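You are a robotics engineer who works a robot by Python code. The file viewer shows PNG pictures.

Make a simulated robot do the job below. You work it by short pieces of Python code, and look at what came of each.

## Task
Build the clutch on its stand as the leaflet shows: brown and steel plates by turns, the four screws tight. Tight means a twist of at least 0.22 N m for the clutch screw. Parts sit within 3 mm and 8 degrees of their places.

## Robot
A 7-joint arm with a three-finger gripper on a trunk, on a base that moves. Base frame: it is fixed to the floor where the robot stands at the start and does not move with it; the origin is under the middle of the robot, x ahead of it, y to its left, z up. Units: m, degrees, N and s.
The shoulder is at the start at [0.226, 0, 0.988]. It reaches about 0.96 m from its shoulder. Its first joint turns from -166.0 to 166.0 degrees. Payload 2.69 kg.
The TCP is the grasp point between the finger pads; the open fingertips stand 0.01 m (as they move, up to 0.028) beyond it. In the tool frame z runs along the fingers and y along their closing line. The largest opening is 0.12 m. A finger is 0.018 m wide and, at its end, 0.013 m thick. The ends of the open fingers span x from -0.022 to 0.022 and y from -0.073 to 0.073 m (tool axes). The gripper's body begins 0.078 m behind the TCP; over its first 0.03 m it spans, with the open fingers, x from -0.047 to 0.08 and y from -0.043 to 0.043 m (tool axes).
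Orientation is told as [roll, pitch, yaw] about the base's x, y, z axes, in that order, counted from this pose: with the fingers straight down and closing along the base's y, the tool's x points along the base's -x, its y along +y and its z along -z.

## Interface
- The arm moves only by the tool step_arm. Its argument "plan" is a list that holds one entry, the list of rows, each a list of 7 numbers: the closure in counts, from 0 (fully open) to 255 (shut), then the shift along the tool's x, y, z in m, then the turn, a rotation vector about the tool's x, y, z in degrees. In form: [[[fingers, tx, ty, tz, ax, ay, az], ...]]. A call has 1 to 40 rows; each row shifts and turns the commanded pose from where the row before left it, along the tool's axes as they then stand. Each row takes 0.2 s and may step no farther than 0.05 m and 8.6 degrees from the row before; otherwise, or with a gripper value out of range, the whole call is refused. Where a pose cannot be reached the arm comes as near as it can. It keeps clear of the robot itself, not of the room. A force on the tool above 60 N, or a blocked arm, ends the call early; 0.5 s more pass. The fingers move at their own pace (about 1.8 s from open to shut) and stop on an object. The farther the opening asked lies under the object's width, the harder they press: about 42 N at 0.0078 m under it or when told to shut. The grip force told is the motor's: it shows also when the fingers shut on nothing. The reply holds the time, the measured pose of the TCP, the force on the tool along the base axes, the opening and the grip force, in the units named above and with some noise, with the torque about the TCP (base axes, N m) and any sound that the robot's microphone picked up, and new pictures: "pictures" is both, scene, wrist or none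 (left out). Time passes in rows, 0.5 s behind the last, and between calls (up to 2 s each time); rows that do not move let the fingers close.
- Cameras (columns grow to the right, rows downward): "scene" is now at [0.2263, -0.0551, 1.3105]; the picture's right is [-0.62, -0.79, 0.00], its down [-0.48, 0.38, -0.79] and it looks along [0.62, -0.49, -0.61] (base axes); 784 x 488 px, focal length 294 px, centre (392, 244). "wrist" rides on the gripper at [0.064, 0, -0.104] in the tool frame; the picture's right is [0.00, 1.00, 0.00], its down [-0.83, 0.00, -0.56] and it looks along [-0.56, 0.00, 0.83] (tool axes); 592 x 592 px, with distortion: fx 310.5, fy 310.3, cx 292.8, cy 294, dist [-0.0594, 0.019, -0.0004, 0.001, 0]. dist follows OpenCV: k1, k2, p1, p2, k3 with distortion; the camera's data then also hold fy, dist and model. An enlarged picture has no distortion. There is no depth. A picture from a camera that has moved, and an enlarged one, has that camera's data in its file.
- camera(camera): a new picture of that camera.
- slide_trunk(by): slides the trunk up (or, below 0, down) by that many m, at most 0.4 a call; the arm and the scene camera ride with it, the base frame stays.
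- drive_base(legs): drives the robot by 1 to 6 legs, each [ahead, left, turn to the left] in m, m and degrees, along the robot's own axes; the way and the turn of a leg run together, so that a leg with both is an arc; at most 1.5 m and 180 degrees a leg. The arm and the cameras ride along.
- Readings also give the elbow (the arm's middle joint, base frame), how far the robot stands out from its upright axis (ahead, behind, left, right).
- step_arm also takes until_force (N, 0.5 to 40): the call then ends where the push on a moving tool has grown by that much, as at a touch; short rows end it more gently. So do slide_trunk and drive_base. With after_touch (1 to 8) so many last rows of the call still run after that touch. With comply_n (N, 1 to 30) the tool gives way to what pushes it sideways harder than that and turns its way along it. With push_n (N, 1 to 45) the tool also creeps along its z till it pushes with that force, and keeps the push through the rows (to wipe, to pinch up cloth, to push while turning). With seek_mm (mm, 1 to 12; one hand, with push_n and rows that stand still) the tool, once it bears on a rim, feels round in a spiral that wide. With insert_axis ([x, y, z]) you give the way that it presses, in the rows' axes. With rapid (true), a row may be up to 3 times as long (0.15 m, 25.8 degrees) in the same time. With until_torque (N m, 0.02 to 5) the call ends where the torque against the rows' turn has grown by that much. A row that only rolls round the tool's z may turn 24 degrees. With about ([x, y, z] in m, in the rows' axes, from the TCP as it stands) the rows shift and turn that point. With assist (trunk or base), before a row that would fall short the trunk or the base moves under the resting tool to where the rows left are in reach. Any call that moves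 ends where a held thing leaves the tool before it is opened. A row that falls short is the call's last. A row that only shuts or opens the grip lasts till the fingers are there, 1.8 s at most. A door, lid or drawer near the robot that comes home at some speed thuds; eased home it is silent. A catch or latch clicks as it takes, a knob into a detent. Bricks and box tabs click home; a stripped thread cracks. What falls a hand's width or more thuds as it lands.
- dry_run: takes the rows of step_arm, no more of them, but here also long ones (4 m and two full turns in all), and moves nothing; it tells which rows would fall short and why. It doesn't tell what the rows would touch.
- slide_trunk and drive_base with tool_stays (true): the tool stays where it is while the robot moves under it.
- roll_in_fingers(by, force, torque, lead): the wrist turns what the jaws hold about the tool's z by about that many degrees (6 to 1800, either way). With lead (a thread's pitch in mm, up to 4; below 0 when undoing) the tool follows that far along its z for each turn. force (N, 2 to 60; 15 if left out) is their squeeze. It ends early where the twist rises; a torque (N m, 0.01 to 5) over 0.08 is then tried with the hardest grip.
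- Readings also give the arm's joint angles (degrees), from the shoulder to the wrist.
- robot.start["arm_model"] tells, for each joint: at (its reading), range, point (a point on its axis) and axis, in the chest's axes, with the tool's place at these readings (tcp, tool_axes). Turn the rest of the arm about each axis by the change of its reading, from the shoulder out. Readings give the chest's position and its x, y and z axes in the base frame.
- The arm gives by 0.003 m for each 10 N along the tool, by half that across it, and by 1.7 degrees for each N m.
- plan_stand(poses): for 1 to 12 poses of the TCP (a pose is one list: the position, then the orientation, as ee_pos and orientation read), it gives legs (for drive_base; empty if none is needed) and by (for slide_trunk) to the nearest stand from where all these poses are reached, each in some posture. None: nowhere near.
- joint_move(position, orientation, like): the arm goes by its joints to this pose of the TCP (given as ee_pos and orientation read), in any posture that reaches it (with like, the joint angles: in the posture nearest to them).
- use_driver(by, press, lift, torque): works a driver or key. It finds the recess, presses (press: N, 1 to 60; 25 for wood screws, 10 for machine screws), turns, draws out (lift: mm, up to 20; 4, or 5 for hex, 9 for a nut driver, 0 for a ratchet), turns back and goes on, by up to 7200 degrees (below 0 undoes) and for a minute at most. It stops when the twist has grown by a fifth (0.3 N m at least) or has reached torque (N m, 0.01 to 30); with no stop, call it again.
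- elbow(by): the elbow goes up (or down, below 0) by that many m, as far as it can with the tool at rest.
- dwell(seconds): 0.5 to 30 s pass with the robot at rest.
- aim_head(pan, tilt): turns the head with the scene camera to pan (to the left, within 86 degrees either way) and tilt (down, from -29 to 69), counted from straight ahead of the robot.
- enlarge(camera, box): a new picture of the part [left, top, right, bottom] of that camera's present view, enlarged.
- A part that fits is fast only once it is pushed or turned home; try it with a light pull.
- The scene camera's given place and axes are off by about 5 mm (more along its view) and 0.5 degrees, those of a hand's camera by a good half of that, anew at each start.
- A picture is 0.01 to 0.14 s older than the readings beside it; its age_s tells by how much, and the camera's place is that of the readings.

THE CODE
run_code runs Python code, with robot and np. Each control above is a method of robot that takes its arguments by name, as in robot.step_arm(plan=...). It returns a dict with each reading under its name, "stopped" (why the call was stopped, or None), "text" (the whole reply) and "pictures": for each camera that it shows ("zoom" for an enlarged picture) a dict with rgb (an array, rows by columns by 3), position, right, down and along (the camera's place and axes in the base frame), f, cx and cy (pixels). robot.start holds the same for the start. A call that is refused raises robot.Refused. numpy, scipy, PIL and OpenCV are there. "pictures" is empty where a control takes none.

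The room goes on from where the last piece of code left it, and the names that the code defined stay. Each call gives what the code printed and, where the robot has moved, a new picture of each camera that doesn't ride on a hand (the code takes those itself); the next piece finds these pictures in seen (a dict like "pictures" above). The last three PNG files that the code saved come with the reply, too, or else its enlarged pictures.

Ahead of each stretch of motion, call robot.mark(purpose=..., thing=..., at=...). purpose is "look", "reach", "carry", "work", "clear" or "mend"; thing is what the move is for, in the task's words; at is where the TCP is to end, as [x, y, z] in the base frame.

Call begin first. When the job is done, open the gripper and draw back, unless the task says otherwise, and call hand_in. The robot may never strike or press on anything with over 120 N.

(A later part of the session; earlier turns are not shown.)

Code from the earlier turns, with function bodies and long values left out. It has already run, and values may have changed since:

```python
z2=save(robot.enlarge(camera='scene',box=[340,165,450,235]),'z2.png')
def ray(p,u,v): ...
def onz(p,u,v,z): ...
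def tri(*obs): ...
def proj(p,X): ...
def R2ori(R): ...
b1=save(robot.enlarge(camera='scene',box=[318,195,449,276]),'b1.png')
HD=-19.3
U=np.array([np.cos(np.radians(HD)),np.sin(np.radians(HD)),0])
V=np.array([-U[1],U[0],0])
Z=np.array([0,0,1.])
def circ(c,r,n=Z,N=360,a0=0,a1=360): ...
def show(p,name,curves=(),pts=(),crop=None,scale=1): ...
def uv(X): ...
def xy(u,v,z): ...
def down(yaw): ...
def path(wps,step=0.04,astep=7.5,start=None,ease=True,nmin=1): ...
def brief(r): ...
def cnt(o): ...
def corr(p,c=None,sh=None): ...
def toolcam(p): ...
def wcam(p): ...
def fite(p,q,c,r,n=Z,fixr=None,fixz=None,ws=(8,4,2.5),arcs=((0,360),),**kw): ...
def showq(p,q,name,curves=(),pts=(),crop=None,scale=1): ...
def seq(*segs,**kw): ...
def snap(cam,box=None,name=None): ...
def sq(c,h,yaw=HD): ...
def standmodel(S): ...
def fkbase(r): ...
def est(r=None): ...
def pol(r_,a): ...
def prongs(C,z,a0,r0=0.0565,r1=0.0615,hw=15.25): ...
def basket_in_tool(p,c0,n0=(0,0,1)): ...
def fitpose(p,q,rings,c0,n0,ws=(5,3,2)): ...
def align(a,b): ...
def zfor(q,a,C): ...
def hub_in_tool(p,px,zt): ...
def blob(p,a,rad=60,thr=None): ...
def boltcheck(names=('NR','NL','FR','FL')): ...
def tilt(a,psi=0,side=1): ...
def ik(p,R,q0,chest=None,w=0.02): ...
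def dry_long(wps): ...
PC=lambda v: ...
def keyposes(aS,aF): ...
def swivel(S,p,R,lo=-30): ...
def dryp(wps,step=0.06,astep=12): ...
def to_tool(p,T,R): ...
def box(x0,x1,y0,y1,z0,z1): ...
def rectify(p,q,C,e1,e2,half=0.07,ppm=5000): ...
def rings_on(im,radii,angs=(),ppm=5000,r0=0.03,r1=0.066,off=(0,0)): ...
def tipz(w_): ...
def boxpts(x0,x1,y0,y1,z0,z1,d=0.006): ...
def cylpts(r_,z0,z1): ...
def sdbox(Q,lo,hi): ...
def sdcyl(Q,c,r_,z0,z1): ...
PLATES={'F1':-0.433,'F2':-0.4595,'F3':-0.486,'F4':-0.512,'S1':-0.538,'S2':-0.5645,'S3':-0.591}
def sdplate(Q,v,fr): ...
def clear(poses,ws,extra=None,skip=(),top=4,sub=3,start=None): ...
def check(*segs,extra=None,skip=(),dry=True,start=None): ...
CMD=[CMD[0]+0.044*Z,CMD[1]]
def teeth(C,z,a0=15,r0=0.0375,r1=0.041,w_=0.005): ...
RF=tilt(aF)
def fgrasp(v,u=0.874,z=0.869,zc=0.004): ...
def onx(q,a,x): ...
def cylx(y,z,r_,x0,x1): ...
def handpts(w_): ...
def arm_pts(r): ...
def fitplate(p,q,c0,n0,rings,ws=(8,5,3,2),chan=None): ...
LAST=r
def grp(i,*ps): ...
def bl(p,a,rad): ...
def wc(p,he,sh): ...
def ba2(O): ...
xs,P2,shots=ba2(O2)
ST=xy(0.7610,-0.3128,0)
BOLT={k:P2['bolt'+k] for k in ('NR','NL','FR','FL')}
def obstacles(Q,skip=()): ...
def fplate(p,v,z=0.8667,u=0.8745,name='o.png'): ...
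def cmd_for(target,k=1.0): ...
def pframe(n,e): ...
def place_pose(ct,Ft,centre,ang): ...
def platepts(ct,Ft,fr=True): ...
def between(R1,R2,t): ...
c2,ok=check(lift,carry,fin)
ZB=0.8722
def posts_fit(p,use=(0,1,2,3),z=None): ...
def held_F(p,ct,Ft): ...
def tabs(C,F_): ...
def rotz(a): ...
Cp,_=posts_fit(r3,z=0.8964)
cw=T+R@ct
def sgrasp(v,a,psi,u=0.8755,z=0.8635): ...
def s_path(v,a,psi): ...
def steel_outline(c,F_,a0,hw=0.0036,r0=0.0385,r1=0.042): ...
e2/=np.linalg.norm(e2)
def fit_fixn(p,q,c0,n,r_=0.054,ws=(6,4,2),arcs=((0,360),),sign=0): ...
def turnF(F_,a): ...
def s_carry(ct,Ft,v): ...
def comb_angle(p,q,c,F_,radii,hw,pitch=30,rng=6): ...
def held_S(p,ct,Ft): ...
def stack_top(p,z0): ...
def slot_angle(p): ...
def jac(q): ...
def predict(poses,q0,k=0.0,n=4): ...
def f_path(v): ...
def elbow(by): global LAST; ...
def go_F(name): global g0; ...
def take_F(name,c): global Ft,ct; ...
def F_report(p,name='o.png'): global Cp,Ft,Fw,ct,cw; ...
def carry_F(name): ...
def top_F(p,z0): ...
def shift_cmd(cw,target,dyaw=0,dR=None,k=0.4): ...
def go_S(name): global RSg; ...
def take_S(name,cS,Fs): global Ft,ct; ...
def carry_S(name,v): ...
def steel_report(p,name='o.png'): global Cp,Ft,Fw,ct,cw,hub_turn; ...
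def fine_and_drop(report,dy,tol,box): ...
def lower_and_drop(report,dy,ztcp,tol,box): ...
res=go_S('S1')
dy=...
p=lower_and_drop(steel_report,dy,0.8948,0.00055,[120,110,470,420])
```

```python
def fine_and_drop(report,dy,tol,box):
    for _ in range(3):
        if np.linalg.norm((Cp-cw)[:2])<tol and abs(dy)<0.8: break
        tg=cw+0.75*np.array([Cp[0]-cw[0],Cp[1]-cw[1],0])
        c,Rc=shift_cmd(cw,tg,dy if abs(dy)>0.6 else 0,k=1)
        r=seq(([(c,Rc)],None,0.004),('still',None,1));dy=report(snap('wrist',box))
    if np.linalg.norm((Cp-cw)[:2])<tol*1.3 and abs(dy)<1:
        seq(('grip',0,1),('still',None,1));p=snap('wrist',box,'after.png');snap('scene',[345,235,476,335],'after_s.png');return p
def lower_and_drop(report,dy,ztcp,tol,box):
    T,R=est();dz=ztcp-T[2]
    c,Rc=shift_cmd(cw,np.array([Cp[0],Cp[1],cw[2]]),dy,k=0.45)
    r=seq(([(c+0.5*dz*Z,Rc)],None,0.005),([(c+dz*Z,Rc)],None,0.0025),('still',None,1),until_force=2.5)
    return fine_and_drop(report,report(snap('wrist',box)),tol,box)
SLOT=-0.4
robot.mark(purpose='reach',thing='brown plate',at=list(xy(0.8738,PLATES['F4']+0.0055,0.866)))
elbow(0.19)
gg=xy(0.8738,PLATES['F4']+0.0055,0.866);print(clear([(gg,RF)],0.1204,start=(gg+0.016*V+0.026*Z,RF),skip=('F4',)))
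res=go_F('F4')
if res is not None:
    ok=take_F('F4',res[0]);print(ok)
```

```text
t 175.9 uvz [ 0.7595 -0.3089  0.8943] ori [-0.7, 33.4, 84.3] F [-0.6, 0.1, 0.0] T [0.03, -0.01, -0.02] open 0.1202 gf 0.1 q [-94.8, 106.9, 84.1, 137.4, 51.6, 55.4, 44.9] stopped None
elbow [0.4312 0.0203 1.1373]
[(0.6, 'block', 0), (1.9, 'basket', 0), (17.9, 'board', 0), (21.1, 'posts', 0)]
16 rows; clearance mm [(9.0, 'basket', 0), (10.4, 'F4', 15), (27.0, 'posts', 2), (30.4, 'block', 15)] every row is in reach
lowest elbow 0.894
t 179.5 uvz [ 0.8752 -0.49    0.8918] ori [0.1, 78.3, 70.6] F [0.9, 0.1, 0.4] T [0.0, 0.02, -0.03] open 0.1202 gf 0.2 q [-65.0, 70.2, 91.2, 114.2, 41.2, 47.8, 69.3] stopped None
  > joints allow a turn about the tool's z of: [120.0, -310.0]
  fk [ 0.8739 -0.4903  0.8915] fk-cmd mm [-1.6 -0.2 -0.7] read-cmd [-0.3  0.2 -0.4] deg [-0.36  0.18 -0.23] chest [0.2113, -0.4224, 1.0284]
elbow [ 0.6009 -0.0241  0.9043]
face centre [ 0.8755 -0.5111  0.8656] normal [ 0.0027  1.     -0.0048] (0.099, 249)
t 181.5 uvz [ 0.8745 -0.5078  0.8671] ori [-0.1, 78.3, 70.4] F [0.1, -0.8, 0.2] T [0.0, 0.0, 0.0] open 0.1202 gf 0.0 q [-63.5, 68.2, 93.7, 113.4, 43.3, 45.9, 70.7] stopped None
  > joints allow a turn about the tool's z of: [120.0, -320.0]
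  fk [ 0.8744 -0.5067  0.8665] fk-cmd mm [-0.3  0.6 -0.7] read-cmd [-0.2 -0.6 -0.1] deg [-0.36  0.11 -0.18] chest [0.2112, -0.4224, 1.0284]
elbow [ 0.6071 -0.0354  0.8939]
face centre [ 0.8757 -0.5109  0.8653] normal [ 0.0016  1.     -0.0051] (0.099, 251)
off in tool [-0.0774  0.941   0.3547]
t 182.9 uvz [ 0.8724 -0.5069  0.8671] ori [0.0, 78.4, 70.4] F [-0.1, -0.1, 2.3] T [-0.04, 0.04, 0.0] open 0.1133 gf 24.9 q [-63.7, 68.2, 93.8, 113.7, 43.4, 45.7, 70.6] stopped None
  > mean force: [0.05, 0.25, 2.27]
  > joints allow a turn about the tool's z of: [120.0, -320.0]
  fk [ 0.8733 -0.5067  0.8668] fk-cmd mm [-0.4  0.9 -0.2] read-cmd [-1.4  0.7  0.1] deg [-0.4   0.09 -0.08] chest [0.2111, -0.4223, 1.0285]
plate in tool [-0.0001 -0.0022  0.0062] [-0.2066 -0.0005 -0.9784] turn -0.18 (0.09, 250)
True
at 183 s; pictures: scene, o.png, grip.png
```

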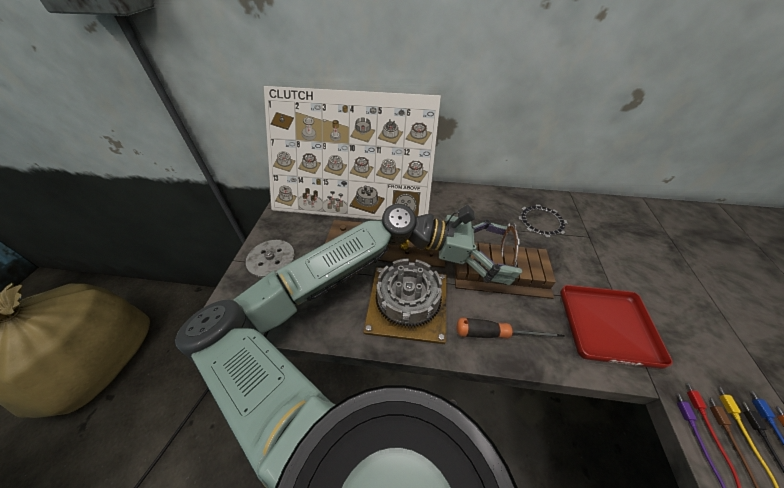

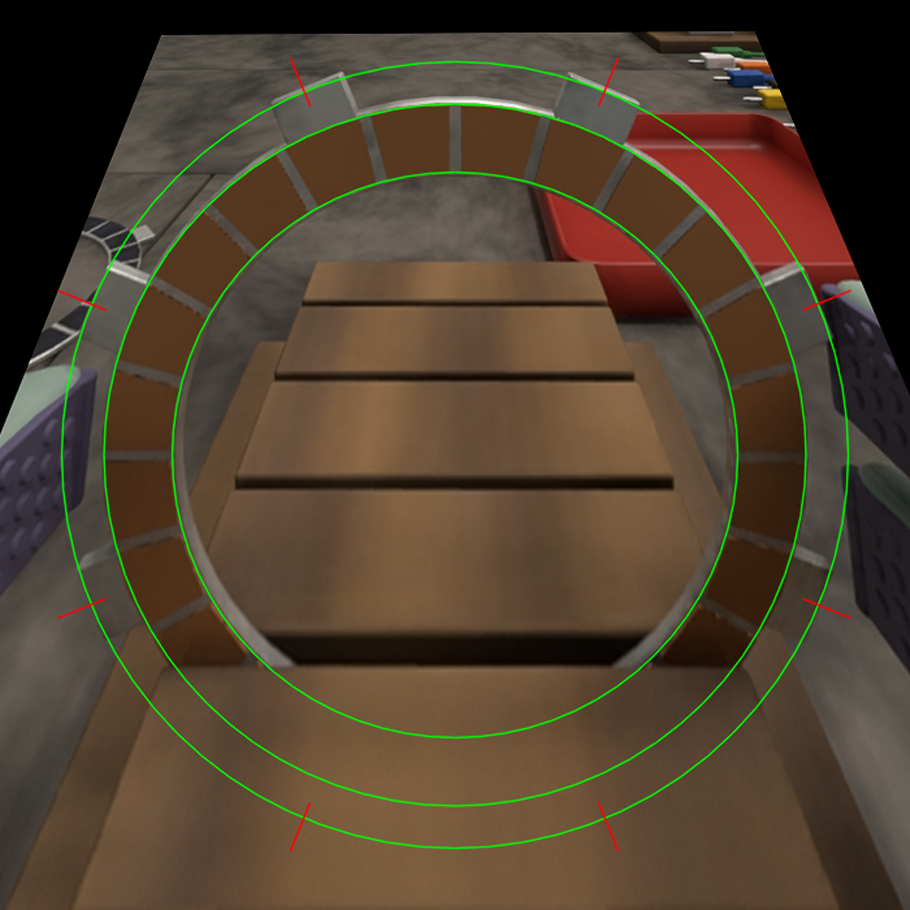

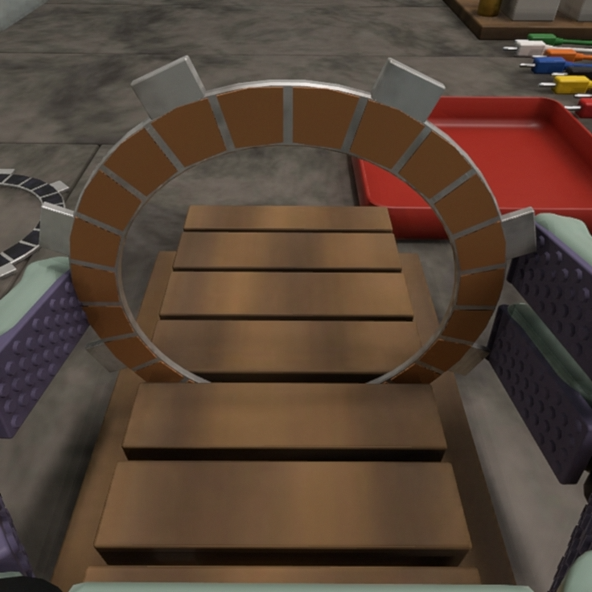

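```python
dy=carry_F('F4')
if dy is not None and np.linalg.norm((Cp-cw)[:2])<0.004 and abs(dy)<3:
    p=lower_and_drop(F_report,dy,0.8915,0.0008,[110,120,480,420])
    if p is not None: top_F(p,0.867)
```

```text
20 rows; clearance mm [(10.5, 'posts', 19), (11.3, 'block', 0), (18.4, 'basket', 19), (40.3, 'rackbase', 0)] 
26 rows; clearance mm [(3.1, 'block', 0), (4.4, 'basket', 0), (20.3, 'board', 0), (20.5, 'posts', 20)] every row is in reach
t 188.4 uvz [ 0.7601 -0.3131  0.9076] ori [-0.2, -11.7, 47.7] F [0.2, -0.5, -0.5] T [0.02, 0.01, -0.03] open 0.1133 gf 25.2 q [-65.9, 110.7, 76.0, 138.2, 73.8, 92.2, 41.5] stopped None
  > joints allow a turn about the tool's z of: [130.0, -90.0]
  fk [ 0.7593 -0.3127  0.9079] fk-cmd mm [-0.3  1.5 -1.2] read-cmd [ 0.4  1.1 -1.5] deg [-0.24  0.13 -0.42] chest [0.2109, -0.4226, 1.029]
elbow [ 0.5933 -0.028   1.1625]
posts centre [ 0.7607 -0.3128  0.8968] turn -0.13 scale 0.9987 res [0.05 0.16 0.09 0.17]
plate in tool [-0.0002 -0.0022  0.0062] [-0.199  -0.0023 -0.98  ] turn -0.04 (0.1, 338)
plate [ 0.7621 -0.3123  0.9019] normal [-0.0013 -0.0031  1.    ] ang 156.81 | off mm [-1.33 -0.46] turn needed 0.29
t 190.6 uvz [ 0.7588 -0.3139  0.8929] ori [-0.2, -11.6, 48.3] F [0.7, -0.1, 0.0] T [-0.02, 0.01, 0.03] open 0.1133 gf 25.3 q [-65.6, 110.1, 78.2, 139.1, 75.8, 91.0, 40.2] stopped None
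  > joints allow a turn about the tool's z of: [130.0, -110.0]
  fk [ 0.7587 -0.3128  0.8943] fk-cmd mm [0.2 1.6 1.6] read-cmd [0.2 0.5 0.2] deg [-0.37  0.03 -0.2 ] chest [0.2108, -0.4226, 1.029]
posts centre [ 0.7611 -0.3129  0.8968] turn -0.18 scale 0.9991 res [0.08 0.14 0.04 0.12]
plate in tool [-0.0002 -0.0022  0.0061] [-0.1991 -0.0021 -0.98  ] turn -0.01 (0.1, 340)
plate [ 0.7613 -0.3125  0.8881] normal [-0.0027 -0.0014  1.    ] ang 157.35 | off mm [-0.27 -0.48] turn needed -0.25
t 191.4 uvz [ 0.7588 -0.3139  0.8929] ori [-0.2, -11.6, 48.3] F [0.0, 0.7, 0.1] T [0.02, 0.0, -0.03] open 0.12 gf 0.1 q [-65.6, 110.1, 78.2, 139.1, 75.8, 91.0, 40.2] stopped None
  > mean force: [-0.03, 0.02, 0.15]
  > joints allow a turn about the tool's z of: [130.0, -110.0]
  fk [ 0.7587 -0.3128  0.8943] fk-cmd mm [0.2 1.6 1.6] read-cmd [0.2 0.5 0.2] deg [-0.37  0.03 -0.2 ] chest [0.2108, -0.4226, 1.029]
top brown [ 0.7605 -0.3139  0.8669] [-0.0017 -0.0009  1.    ] (0.105, 303)
at 191 s; pictures: scene, o.png, after.png, after_s.png
```

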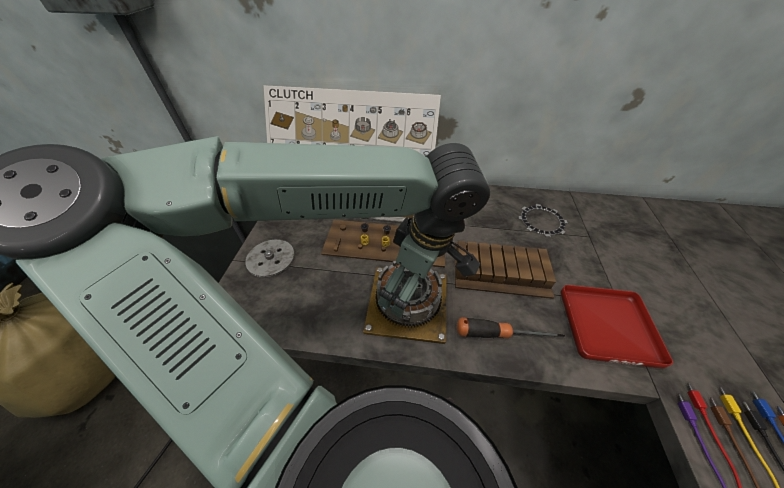

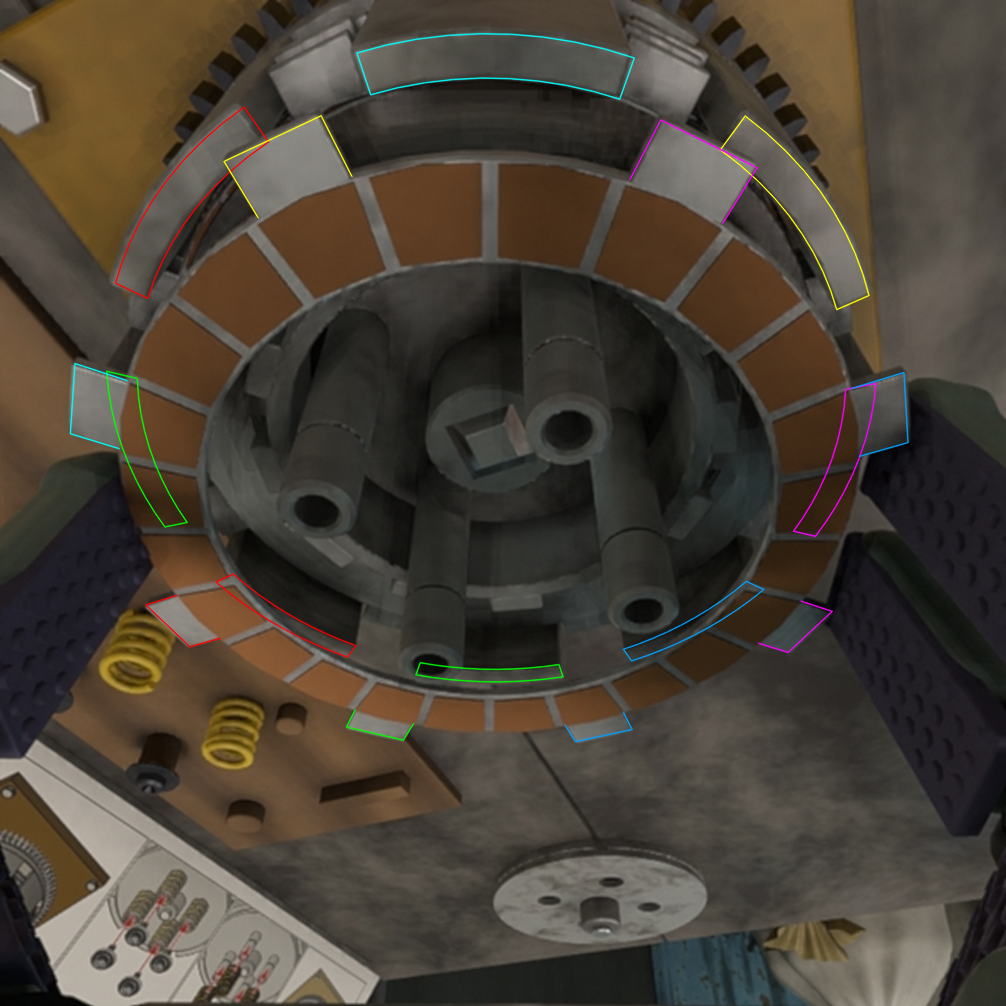

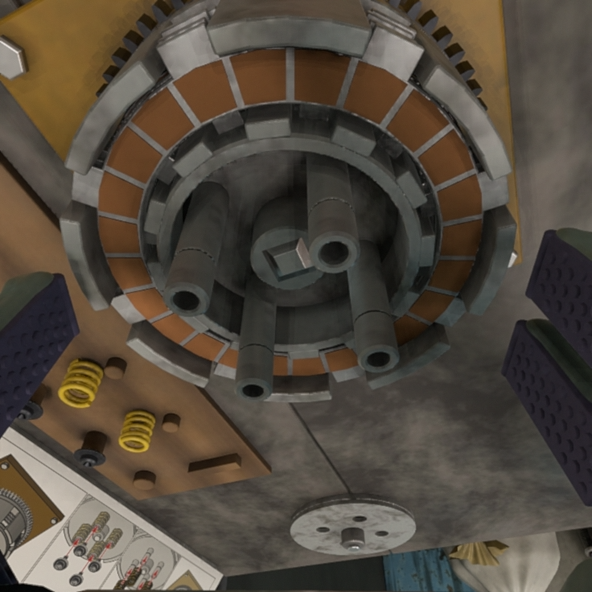

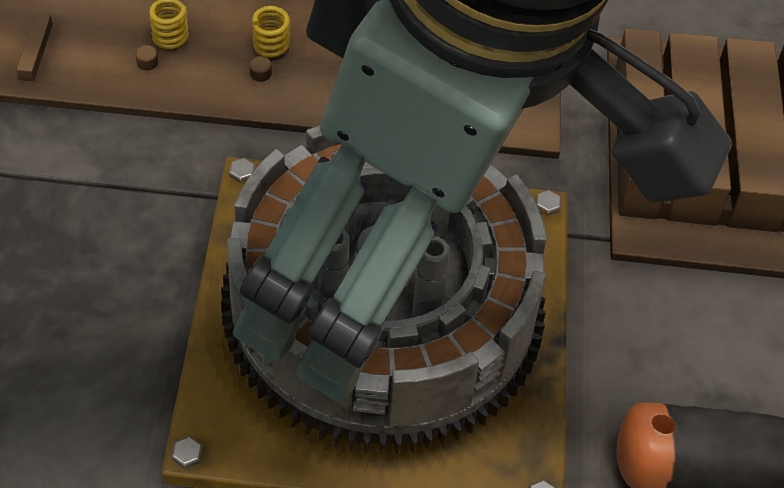

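```python
u1=snap('scene',[225,222,315,292],'u1.png');u2=snap('wrist',[280,395,390,480],'u2.png')
q=corr(u1);PPc=xy(0.8397,0.0154,0)
for z_ in (0.806,0.808,0.810):
    x=fite(u1,q,PPc+z_*Z,0.054,fixz=z_,ws=(8,5,3),arcs=((-90,90),),sign=-1);print(z_,uv(x[0][:3]),x[0][3],x[1:])
print(u1['f'],u2['f'])
```

```text
0.806 [0.8398 0.016  0.806 ] 0.054160653015288135 (0.056, 45)
0.808 [0.8384 0.0148 0.808 ] 0.05393654703478309 (0.072, 45)
0.81 [0.8369 0.0135 0.81  ] 0.0537239851288878 (0.071, 45)
2046.2 1632.3
at 191 s; pictures: u1.png, u2.png
```

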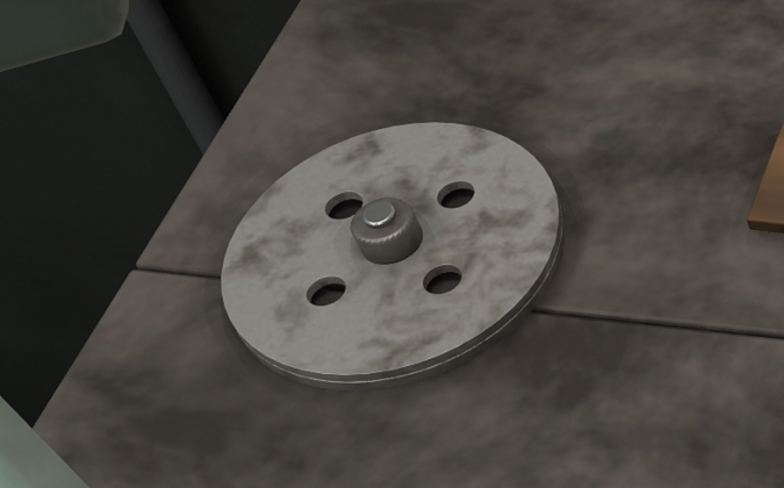

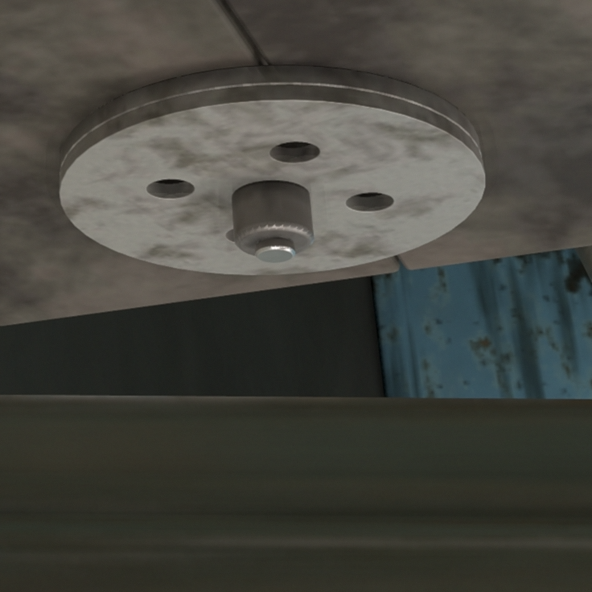

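```python
qa,qb=corr(u1),wcam(u2)
H=[]
for a,b in [((442,279),(295,152)),((456,195),(170,188)),((326,291),(370,201))]:
    X,rs=tri((qa,*a),(qb,*b));H.append(X);print(uv(X),rs)
zt=np.mean([h[2] for h in H]);H=np.array([onz(qa,*a,zt) for a in [(442,279),(456,195),(326,291),(344,206)]]);C=H.mean(0)
print(uv(C),[(round(np.hypot(*uv(h-C)[:2]),4),round(np.degrees(np.arctan2(*uv(h-C)[1::-1])),1)) for h in H])
print('hole r',fite(u1,qa,H[0],0.006,fixz=zt,ws=(4,3,2),sign=1))
PPc=C*np.array([1,1,0]);aH=np.mean([np.degrees(np.arctan2(*uv(h-C)[1::-1]))%90 for h in H]);print(zt,aH)
for yaw in (0,15,30,45,60):
    print(yaw,np.round(ik(PPc+0.82*Z,down(HD+yaw),np.array([-80,95,85,90,80,95,140.]))[0]))
```

```text
[ 0.8237 -0.0093  0.8107] [0.0002, 0.0002]
[0.8592 0.0001 0.8104] [0.0004, 0.0004]
[0.8142 0.0261 0.8106] [0.0002, 0.0002]
[0.8363 0.013  0.8105] [(np.float64(0.0257), np.float64(-119.8)), (np.float64(0.0259), np.float64(-30.4)), (np.float64(0.0259), np.float64(149.7)), (np.float64(0.0257), np.float64(60.1))]
hole r (array([ 0.7742, -0.2809,  0.8105,  0.006 ]), 0.007, 90)
0.8105464601367509 59.91953051655057
0 [-87.  95.  91.  99.  85.  89. 171.]
15 [-87.  96.  91.  99.  85.  88. 156.]
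30 [-87.  96.  92.  99.  84.  87. 141.]
45 [-87.  97.  92.  99.  84.  87. 126.]
60 [-87.  97.  92.  99.  84.  87. 111.]
at 191 s; pictures: none, as the robot has not moved
```

```python
PPc=xy(0.838,0.0145,0);Rq=down(HD+45)
p0=CMD[0]
segs=(([(p0+xy(0.002,0.004,0.04),CMD[1]),(xy(0.79,-0.20,0.94),between(CMD[1],Rq,0.6)),(PPc+xy(-0.004,-0.025,0.875),Rq),(PPc+0.85*Z,Rq)],0,0.04),([(PPc+0.842*Z,Rq)],None,0.004))
c_,ok=check(*segs,skip=('pp',))
ps,_=path(segs[0][0],0.02,5);print('lowest elbow',min(x[1][2] for x in predict(ps,LAST['joint angles'])))
if ok and c_>4:
    robot.mark(purpose='reach',thing='pressure plate',at=list(PPc+0.8195*Z))
    r=seq(*segs,('still',None,1));print('elbow',uv(r['elbow']))
    u3=snap('wrist',[160,130,430,400],'u3.png')
    u4=snap('scene',[345,235,476,335],'u4.png')
```

```text
16 rows; clearance mm [(14.6, 'basket', 0), (26.8, 'posts', 0), (33.3, 'table', 15), (58.2, 'board', 10)] every row is in reach
lowest elbow 1.0377932463999189
t 195.0 uvz [0.8403 0.0146 0.84  ] ori [-0.2, -0.1, 25.6] F [-0.1, 0.2, 0.4] T [0.03, 0.0, -0.04] open 0.12 gf 0.0 q [-86.8, 92.7, 85.3, 97.6, 86.6, 94.0, 126.4] stopped None
  > joints allow a turn about the tool's z of: [40.0, -300.0]
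  fk [0.8402 0.0149 0.8418] fk-cmd mm [ 2.2  0.4 -0.2] read-cmd [ 2.3  0.1 -2. ] deg [-0.22 -0.22 -0.12] chest [0.2105, -0.4213, 1.0266]
elbow [0.4809 0.037  1.0445]
at 195 s; pictures: scene, u3.png, u4.png
```

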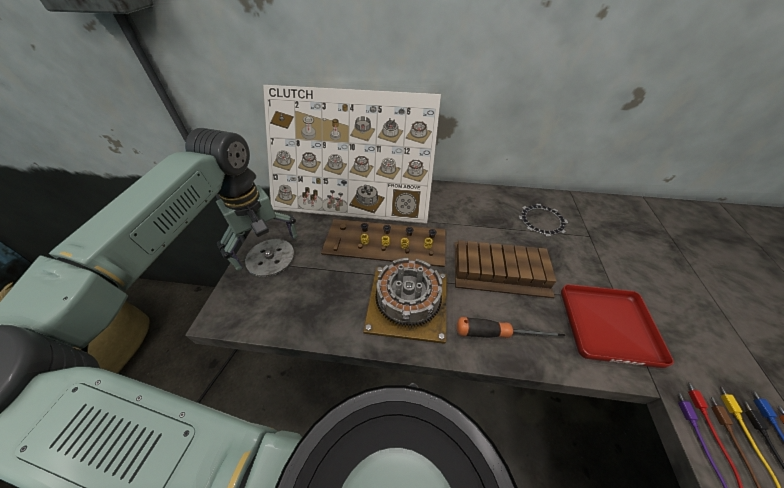

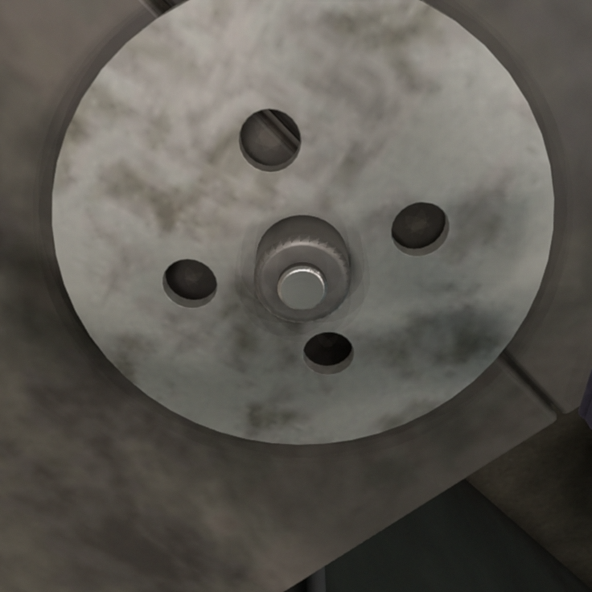

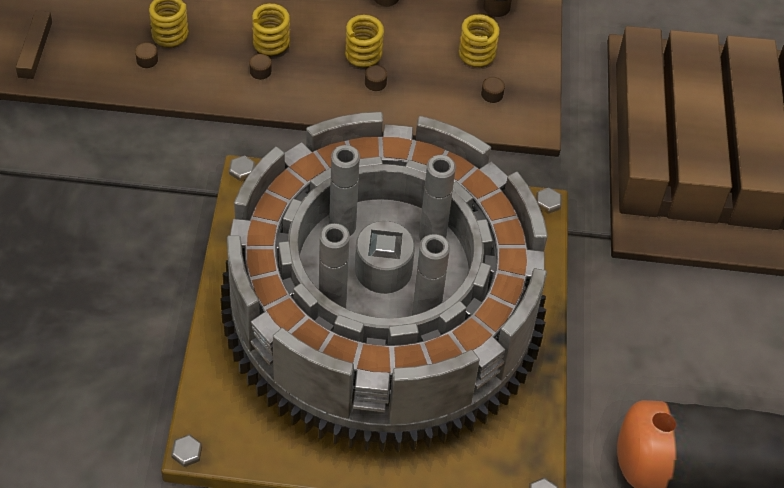

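```python
def pp_fit(p,q,c0,a0,n=Z,e0=None):
    """pressure plate: top-face centre from the rim, turn from the holes"""
    x=fit_fixn(p,q,c0,n,ws=(14,8,4,2),sign=-1);c=x[0]
    F_=pframe(n,U if e0 is None else e0);A=[];Hs=[]
    for k in range(4):
        a=np.radians(a0+90*k);h0=c+0.026*(F_[:,0]*np.cos(a)+F_[:,1]*np.sin(a))
        try:
            h=fit_fixn(p,q,h0,n,r_=0.006,ws=(5,3,2),sign=1);o,d=ray(q,*proj(q,h[0])[0]);hh=o+d*((c-o)@n)/(d@n)
            dd=F_.T@(hh-c);A.append(np.degrees(np.arctan2(dd[1],dd[0])-a+np.pi)%360-180);Hs.append(np.hypot(*dd[:2]))
        except Exception as e: print('hole',k,e)
    print('holes',np.round(A,2),np.round(Hs,4),x[1:]);return c,a0+float(np.median(A))
u3=snap('wrist',[150,100,440,390]);q=wcam(u3)
c,aH=pp_fit(u3,q,PPc+0.808*Z,60);print(uv(c),aH)
T,R=est();g=c+0.0115*Z
cm=g-0.5*(T-CMD[0]);print(uv(cm))
r=seq(([(cm,Rq)],0,0.006),('still',None,1),until_force=5)
if not r['stopped']:
    r=seq(('grip',cnt(0.1005),1),('still',None,1))
u5=snap('wrist',[120,100,470,450],'u5.png');T,R=est()
cpt,aT=pp_fit(u5,toolcam(u5),R.T@(c-T),aH,n=R.T@Z,e0=R.T@U);Fp=turnF(pframe(R.T@Z,R.T@U),aT);print(cpt,aT)
```

```text
holes [-0.14  0.02 -0.09 -0.29] [0.026  0.0261 0.0261 0.026 ] (0.041, 180)
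[0.8376 0.0141 0.8105] 59.886622977163825
[0.8366 0.0139 0.8222]
t 196.4 uvz [0.8391 0.013  0.8207] ori [-0.2, -0.1, 25.6] F [0.3, 0.1, 0.4] T [-0.02, -0.01, 0.0] open 0.12 gf 0.1 q [-87.1, 91.4, 86.9, 98.2, 88.1, 92.7, 126.3] stopped None
  > joints allow a turn about the tool's z of: [40.0, -300.0]
  fk [0.8384 0.0146 0.8228] fk-cmd mm [1.9 0.7 0.6] read-cmd [ 2.5 -0.9 -1.5] deg [-0.14 -0.12 -0.16] chest [0.2105, -0.4213, 1.0266]
t 197.7 uvz [0.839  0.013  0.8209] ori [-0.2, -0.1, 25.6] F [0.5, 0.3, 0.1] T [-0.06, -0.06, 0.01] open 0.1079 gf 41.0 q [-87.1, 91.4, 86.9, 98.2, 88.1, 92.7, 126.3] stopped None
  > mean force: [0.06, 0.09, 0.24]
  > joints allow a turn about the tool's z of: [40.0, -300.0]
  fk [0.8384 0.0146 0.8228] fk-cmd mm [1.9 0.7 0.6] read-cmd [ 2.5 -0.8 -1.3] deg [-0.14 -0.12 -0.16] chest [0.2105, -0.4213, 1.0266]
holes [ 0.03  0.14  0.08 -0.2 ] [0.026  0.0261 0.0261 0.0261] (0.046, 180)
[0.0013 0.0001 0.0125] 59.94210358160561
at 198 s; pictures: scene, u5.png
```

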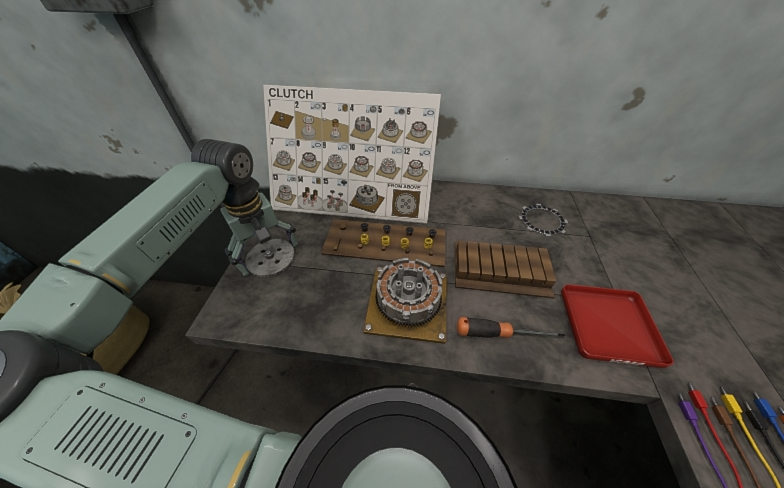

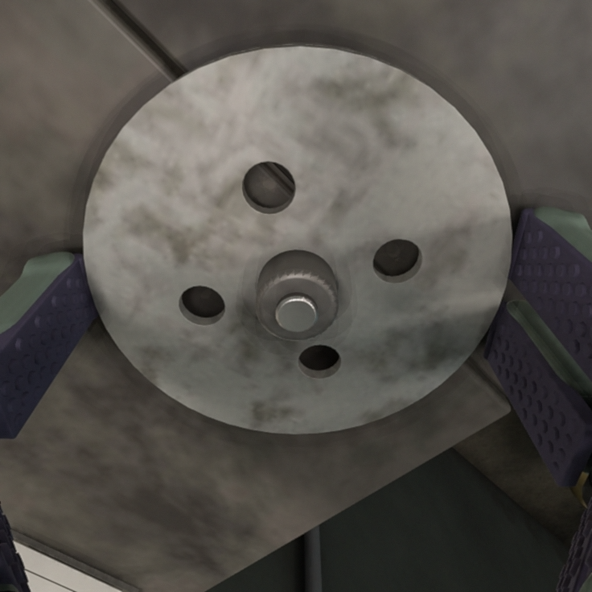

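```python
r=seq(('grip',cnt(0.114),1),([(CMD[0]+xy(-0.0007,-0.0005,-0.004),Rq)],None,0.003),('still',None,1),('grip',cnt(0.1005),1),('still',None,1))
u5=snap('wrist',[120,100,470,450],'u5.png');T,R=est()
cpt,aT=pp_fit(u5,toolcam(u5),R.T@(c-T),aH,n=R.T@Z,e0=R.T@U);Fp=turnF(pframe(R.T@Z,R.T@U),aT);print(cpt,aT)
```

```text
t 200.1 uvz [0.8384 0.0136 0.8167] ori [-0.2, 0.0, 25.6] F [0.0, 0.8, -0.1] T [-0.06, -0.05, -0.03] open 0.1075 gf 41.0 q [-87.1, 91.1, 87.3, 98.4, 88.4, 92.4, 126.1] stopped None
  > mean force: [-0.09, 0.01, 0.16]
  > joints allow a turn about the tool's z of: [40.0, -300.0]
  fk [0.8382 0.0134 0.8182] fk-cmd mm [2.4 0.  0. ] read-cmd [ 2.6  0.2 -1.5] deg [-0.15 -0.05 -0.14] chest [0.2105, -0.4213, 1.0266]
holes [ 0.07  0.16  0.13 -0.08] [0.026  0.026  0.0261 0.0261] (0.044, 180)
[0.0005 0.0001 0.008 ] 59.9853827099203
at 200 s; pictures: scene, u5.png
```

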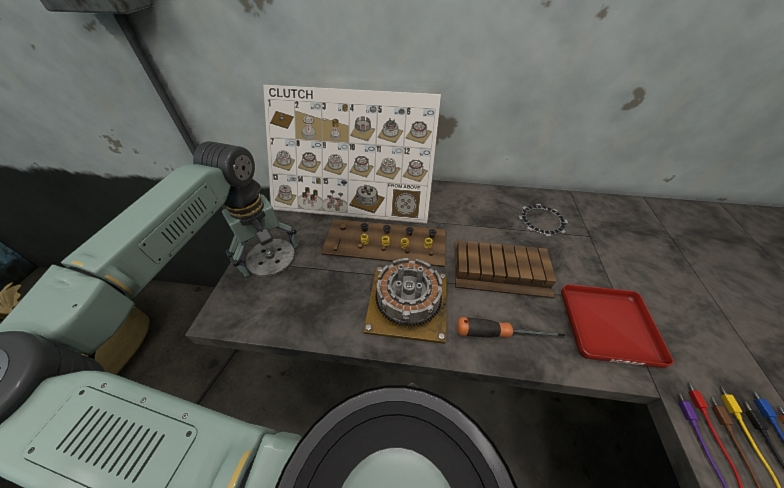

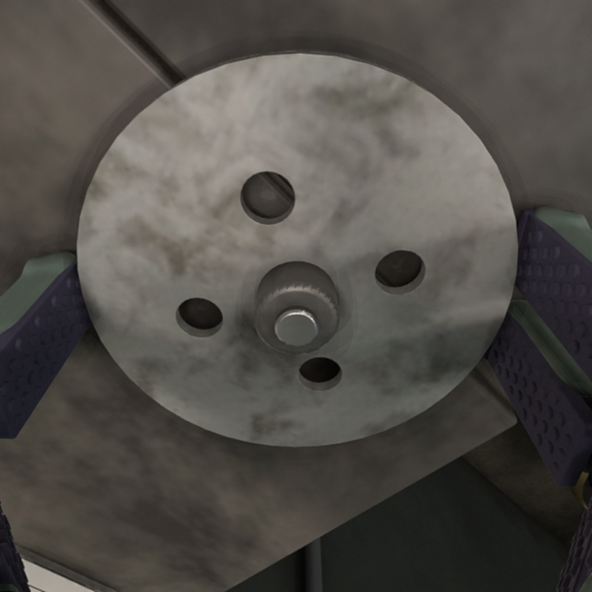

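```python
Tp,Rp=place_pose(cpt,Fp,ST+0.905*Z,45-0.15);print(uv(Tp),R2ori(Rp))
o_=xy(0.0,-0.001,0);p0=CMD[0]
segs=(([(p0+0.03*Z,Rq),(p0+xy(-0.012,-0.06,0.10),between(Rq,Rp,0.3)),(Tp+o_+xy(0.005,0.025,0.025),Rp),(Tp+o_+0.014*Z,Rp)],None,0.03),([(Tp+o_+0.002*Z,Rp)],None,0.003))
disc=np.concatenate([circ(cpt+np.array([0,0,0.005]),r_,Z,36) for r_ in (0.02,0.035,0.054)]+[circ(cpt+np.array([0,0,0.0102]),0.054,Z,36)])
c_,ok=check(*segs,extra=disc,skip=('pp','table'))
if ok and c_>2:
    robot.mark(purpose='carry',thing='pressure plate',at=list(Tp-0.026*Z))
    r=seq(*segs,('still',None,1));print('elbow',uv(r['elbow']))
    u6=snap('wrist',[120,80,470,430],'u6.png')
    u7=snap('scene',[345,235,476,335],'u7.png')
```

```text
[ 0.7615 -0.3126  0.913 ] [-0.1756  0.0132 10.4425]
22 rows; clearance mm [(5.2, 'posts', 21), (24.4, 'basket', 21), (61.6, 'board', 0), (77.8, 'driver', 21)] every row is in reach
t 204.7 uvz [ 0.7612 -0.3141  0.9134] ori [-0.2, 0.0, 10.2] F [1.1, -0.2, -2.4] T [0.04, -0.01, -0.03] open 0.1075 gf 40.7 q [-70.3, 104.3, 73.1, 134.1, 68.0, 91.5, 86.6] stopped None
  > joints allow a turn about the tool's z of: [90.0, -70.0]
  fk [ 0.7614 -0.313   0.9159] fk-cmd mm [-0.   0.6  0.9] read-cmd [-0.3 -0.5 -1.6] deg [-0.07  0.05 -0.29] chest [0.2106, -0.4213, 1.0266]
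elbow [ 0.5752 -0.0052  1.1258]
at 205 s; pictures: scene, u6.png, u7.png
```

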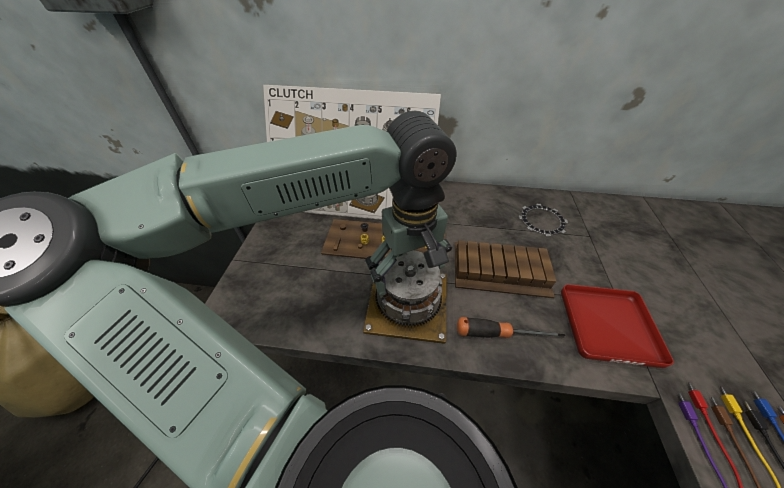

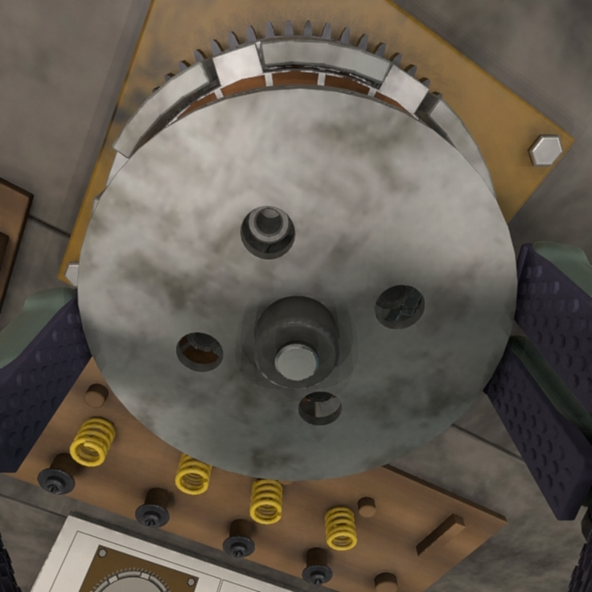

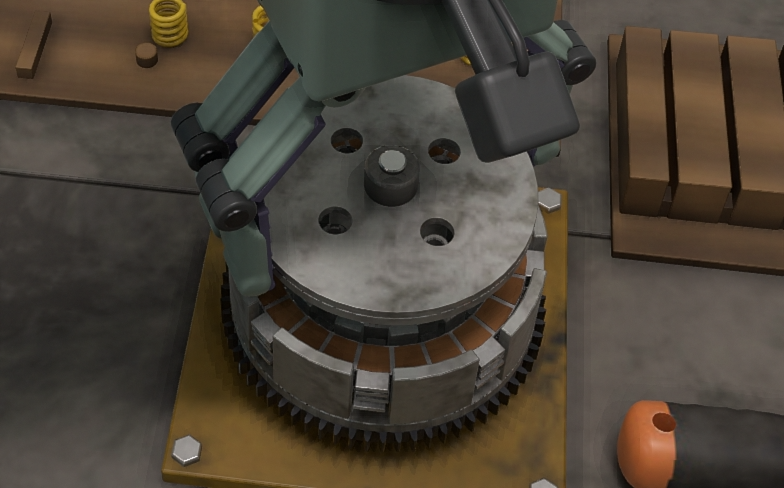

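```python
T,R=est()
cpt2,aT2=pp_fit(u6,toolcam(u6),cpt,0,n=Fp[:,2],e0=Fp[:,0]);print(cpt2,aT2)
cw=T+R@cpt2;Fw=R@turnF(Fp,aT2);ang=np.degrees(np.arctan2(*uv(Fw[:,0])[1::-1]));print('plate',uv(cw),ang,uv(Fw[:,2]))
a=proj(wcam(snap('wrist')),ST+0.8968*Z+pol(0.026,225))[0];u8=snap('wrist',[a[0]-50,a[1]-50,a[0]+50,a[1]+50]);q=wcam(u8)
x=fite(u8,q,ST+0.8968*Z+pol(0.026,225),0.0031,fixz=0.8968,ws=(10,6,3),sign=1);print('post',uv(x[0][:3]),x[0][3],'-> centre',uv(x[0][:3]-pol(0.026,224.8)),x[1:])
hole=cw+0.026*(Fw[:,0]*np.cos(np.pi)+Fw[:,1]*np.sin(np.pi));print('hole',uv(hole))
_=showq(u8,q,'o.png',[circ(x[0][:3],x[0][3]),circ(x[0][:3],0.00525),circ(hole,0.006),circ(hole-0.005*Z,0.006)],scale=1.3)
xr=fite(u6,wcam(u6),ST+ZB*Z,0.0615,fixr=0.0615,fixz=ZB,ws=(4,3,2),arcs=((165,275),),sign=-1);print('basket rim',uv(xr[0][:3]),xr[1:])
def boltoff(names):
    q0=wcam(snap('wrist'));out=[]
    for n in names:
        a=proj(q0,BOLT[n])[0];x0=int(np.clip(a[0]-50,0,492));y0=int(np.clip(a[1]-50,0,492))
        p=snap('wrist',[x0,y0,x0+100,y0+100]);q=wcam(p);a=proj(q,BOLT[n])[0];b=blob(p,a,rad=90);out.append(uv(onz(q,*b,BOLT[n][2])-BOLT[n])[:2]*1000)
    return np.array(out)
print(boltoff(('NR','NL')))
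```

```text
holes [-0.08  0.05  0.03 -0.18] [0.026  0.026  0.0262 0.0261] (0.055, 159)
[0.0004 0.0001 0.008 ] -0.02057735784075021
plate [ 0.761  -0.3133  0.9075] 44.55768031641132 [0.0001 0.001  1.    ]
post [ 0.7431 -0.3314  0.8968] 0.003285379850086383 -> centre [ 0.7615 -0.3131  0.8968] (0.048, 77)
hole [ 0.7424 -0.3316  0.9075]
basket rim [ 0.7617 -0.3137  0.8722] (0.095, 24)
[[ 0.4435 -0.7558]
 [ 0.0436  0.7964]]
at 205 s; pictures: o.png
```

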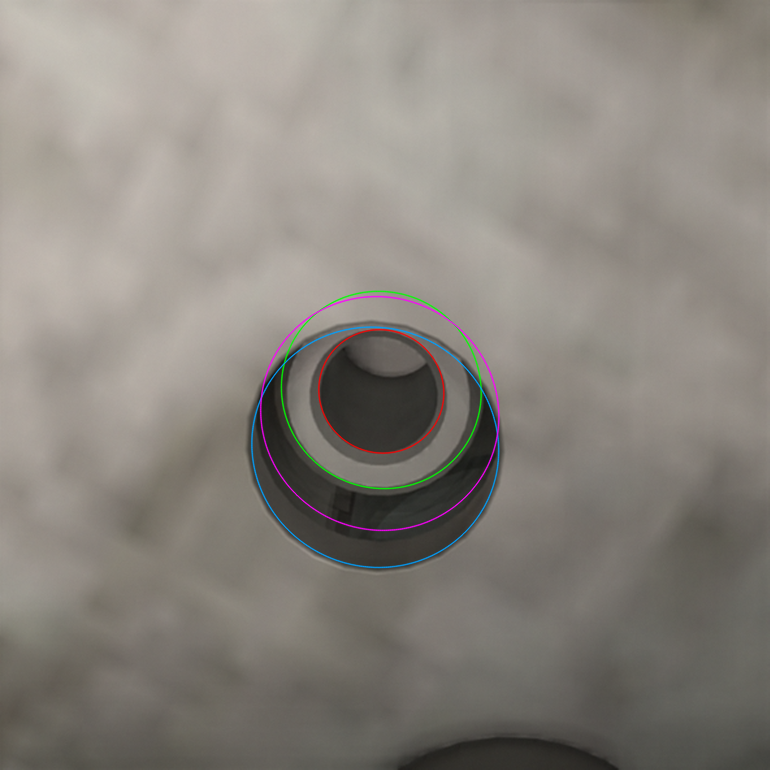

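```python
c=CMD[0]+xy(0.0003,0,0);Rc=rotz(0.25)@CMD[1]
r=seq(([(c-0.008*Z,Rc)],None,0.002),([(c-0.029*Z,Rc)],None,0.004),until_force=5)
u9=snap('wrist',[120,80,470,430],'u9.png')
u7=snap('scene',[345,235,476,335],'u7.png')
```

```text
t 207.9 uvz [ 0.7614 -0.3128  0.887 ] ori [0.0, 0.0, 10.2] F [1.3, 0.0, 0.9] T [0.09, 0.01, 0.02] open 0.1075 gf 41.0 q [-70.1, 102.8, 77.0, 135.6, 71.8, 89.7, 85.9] stopped stopped in row 13: the force on the tool changed by as much as was asked; the commanded pose now lies on the row's line, as far along as the tool got
  > joints allow a turn about the tool's z of: [90.0, -100.0]
  > stopped in row 13: the force on the tool changed by as much as was asked; the commanded pose now lies on the row's line, as far along as the tool got
  fk [ 0.7612 -0.3123  0.8897] fk-cmd mm [-0.5  1.3  0. ] read-cmd [-0.4  0.8 -2.7] deg [ 0.15  0.05 -0.49] chest [0.2105, -0.4213, 1.0266]
at 208 s; pictures: scene, u9.png, u7.png
```

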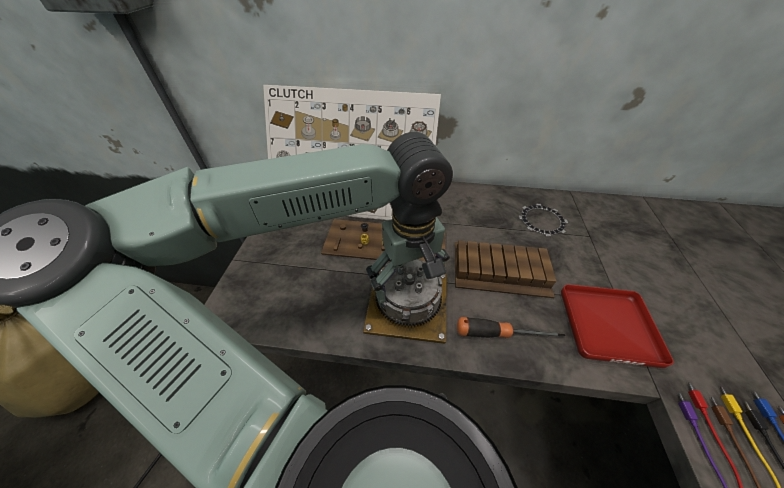

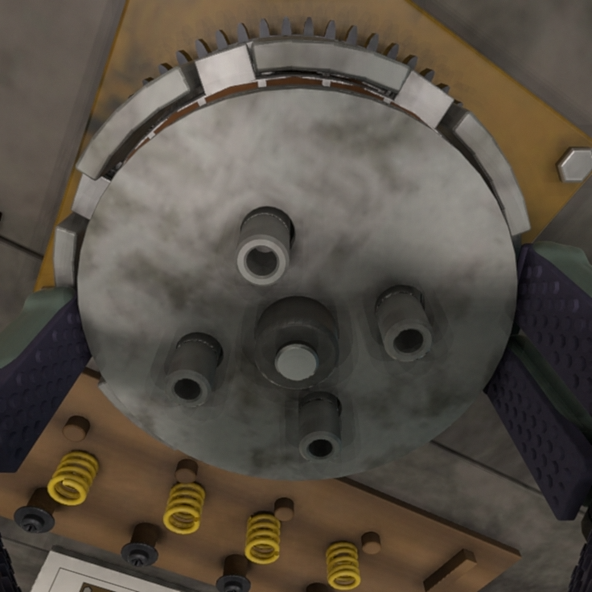

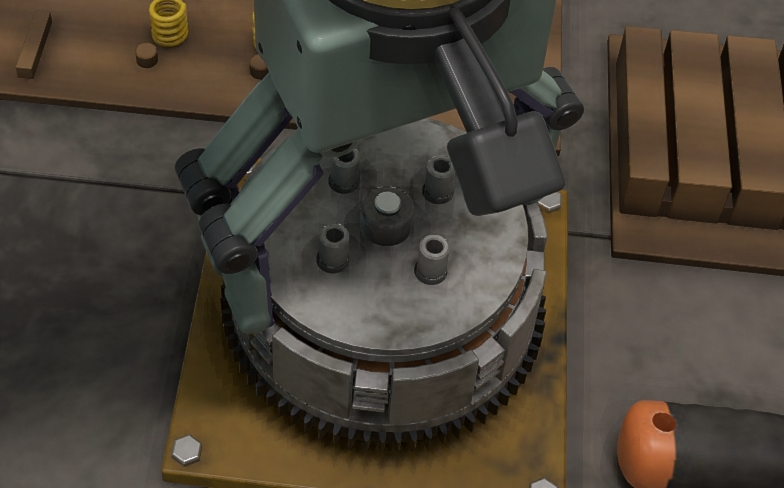

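```python
robot.mark(purpose='clear',thing='pressure plate',at=list(CMD[0]+0.03*Z))
r=seq(('grip',0,1),('still',None,1))
u10=snap('wrist',[120,80,470,430],'u10.png');q=wcam(u10)
c,aT2=pp_fit(u10,q,ST+0.877*Z,45);print('pressure plate top',uv(c),aT2)
posts_fit(u10,z=0.8975)
SP=[]
for obs in ([(corr(b1),272,183),(corr(z2),335,417),(wcam(e2),530,256)],[(corr(b1),404,192),(corr(z2),447,394),(wcam(e2),286,254)],[(corr(b1),524,206),(corr(z2),547,378),(wcam(e2),58,244),(wcam(c2),483,385)],[(corr(b1),671,206),(corr(z2),655,349),(wcam(c2),252,408)]):
    X,rs=tri(*obs);SP.append(X);print(uv(X),rs)
v1=snap('scene',[340,215,445,265],'v1.png')
_=show(v1,'o.png',[circ(x,0.009) for x in SP]+[circ(P2['scr%d'%k]-0.004*Z,0.0095) for k in (1,2,3,4)],scale=1.4)
```

```text
t 208.7 uvz [ 0.761  -0.3126  0.887 ] ori [-0.4, -0.2, 10.5] F [0.1, 0.5, -0.3] T [-0.01, 0.0, 0.01] open 0.1199 gf 0.1 q [-70.5, 102.6, 76.9, 135.9, 72.0, 89.4, 85.7] stopped None
  > mean force: [0.11, -0.05, -0.01]
  > joints allow a turn about the tool's z of: [90.0, -100.0]
  fk [ 0.7608 -0.3121  0.8893] fk-cmd mm [-0.9  1.5 -0.4] read-cmd [-0.8  1.1 -2.7] deg [-0.26 -0.14 -0.19] chest [0.2105, -0.4212, 1.0266]
holes [-0.55 -0.52 -0.27 -0.51] [0.026  0.026  0.0261 0.0261] (0.055, 171)
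pressure plate top [ 0.7609 -0.3127  0.8748] 44.484864273550116
posts centre [ 0.7607 -0.3132  0.8975] turn -0.41 scale 0.9927 res [0.2  0.35 0.27 0.28]
Traceback (most recent call last):
  File "code109", line 7, in <module>
    for obs in ([(corr(b1),272,183),(corr(z2),335,417),(wcam(e2),530,256)],[(corr(b1),404,192),(corr(z2),447,394),(wcam(e2),286,254)],[(corr(b1),524,206),(corr(z2),547,378),(wcam(e2),58,244),(wcam(c2),483,385)],[(corr(b1),671,206),(corr(z2),655,349),(wcam(c2),252,408)]):
                                                        ~~~~^^^^
  File "code24", line 5, in wcam
    T,R=p['read'];q=toolcam(p)
        ~^^^^^^^^
IndexError: only integers, slices (`:`), ellipsis (`...`), numpy.newaxis (`None`) and integer or boolean arrays are valid indices
at 209 s; pictures: scene, u10.png
```

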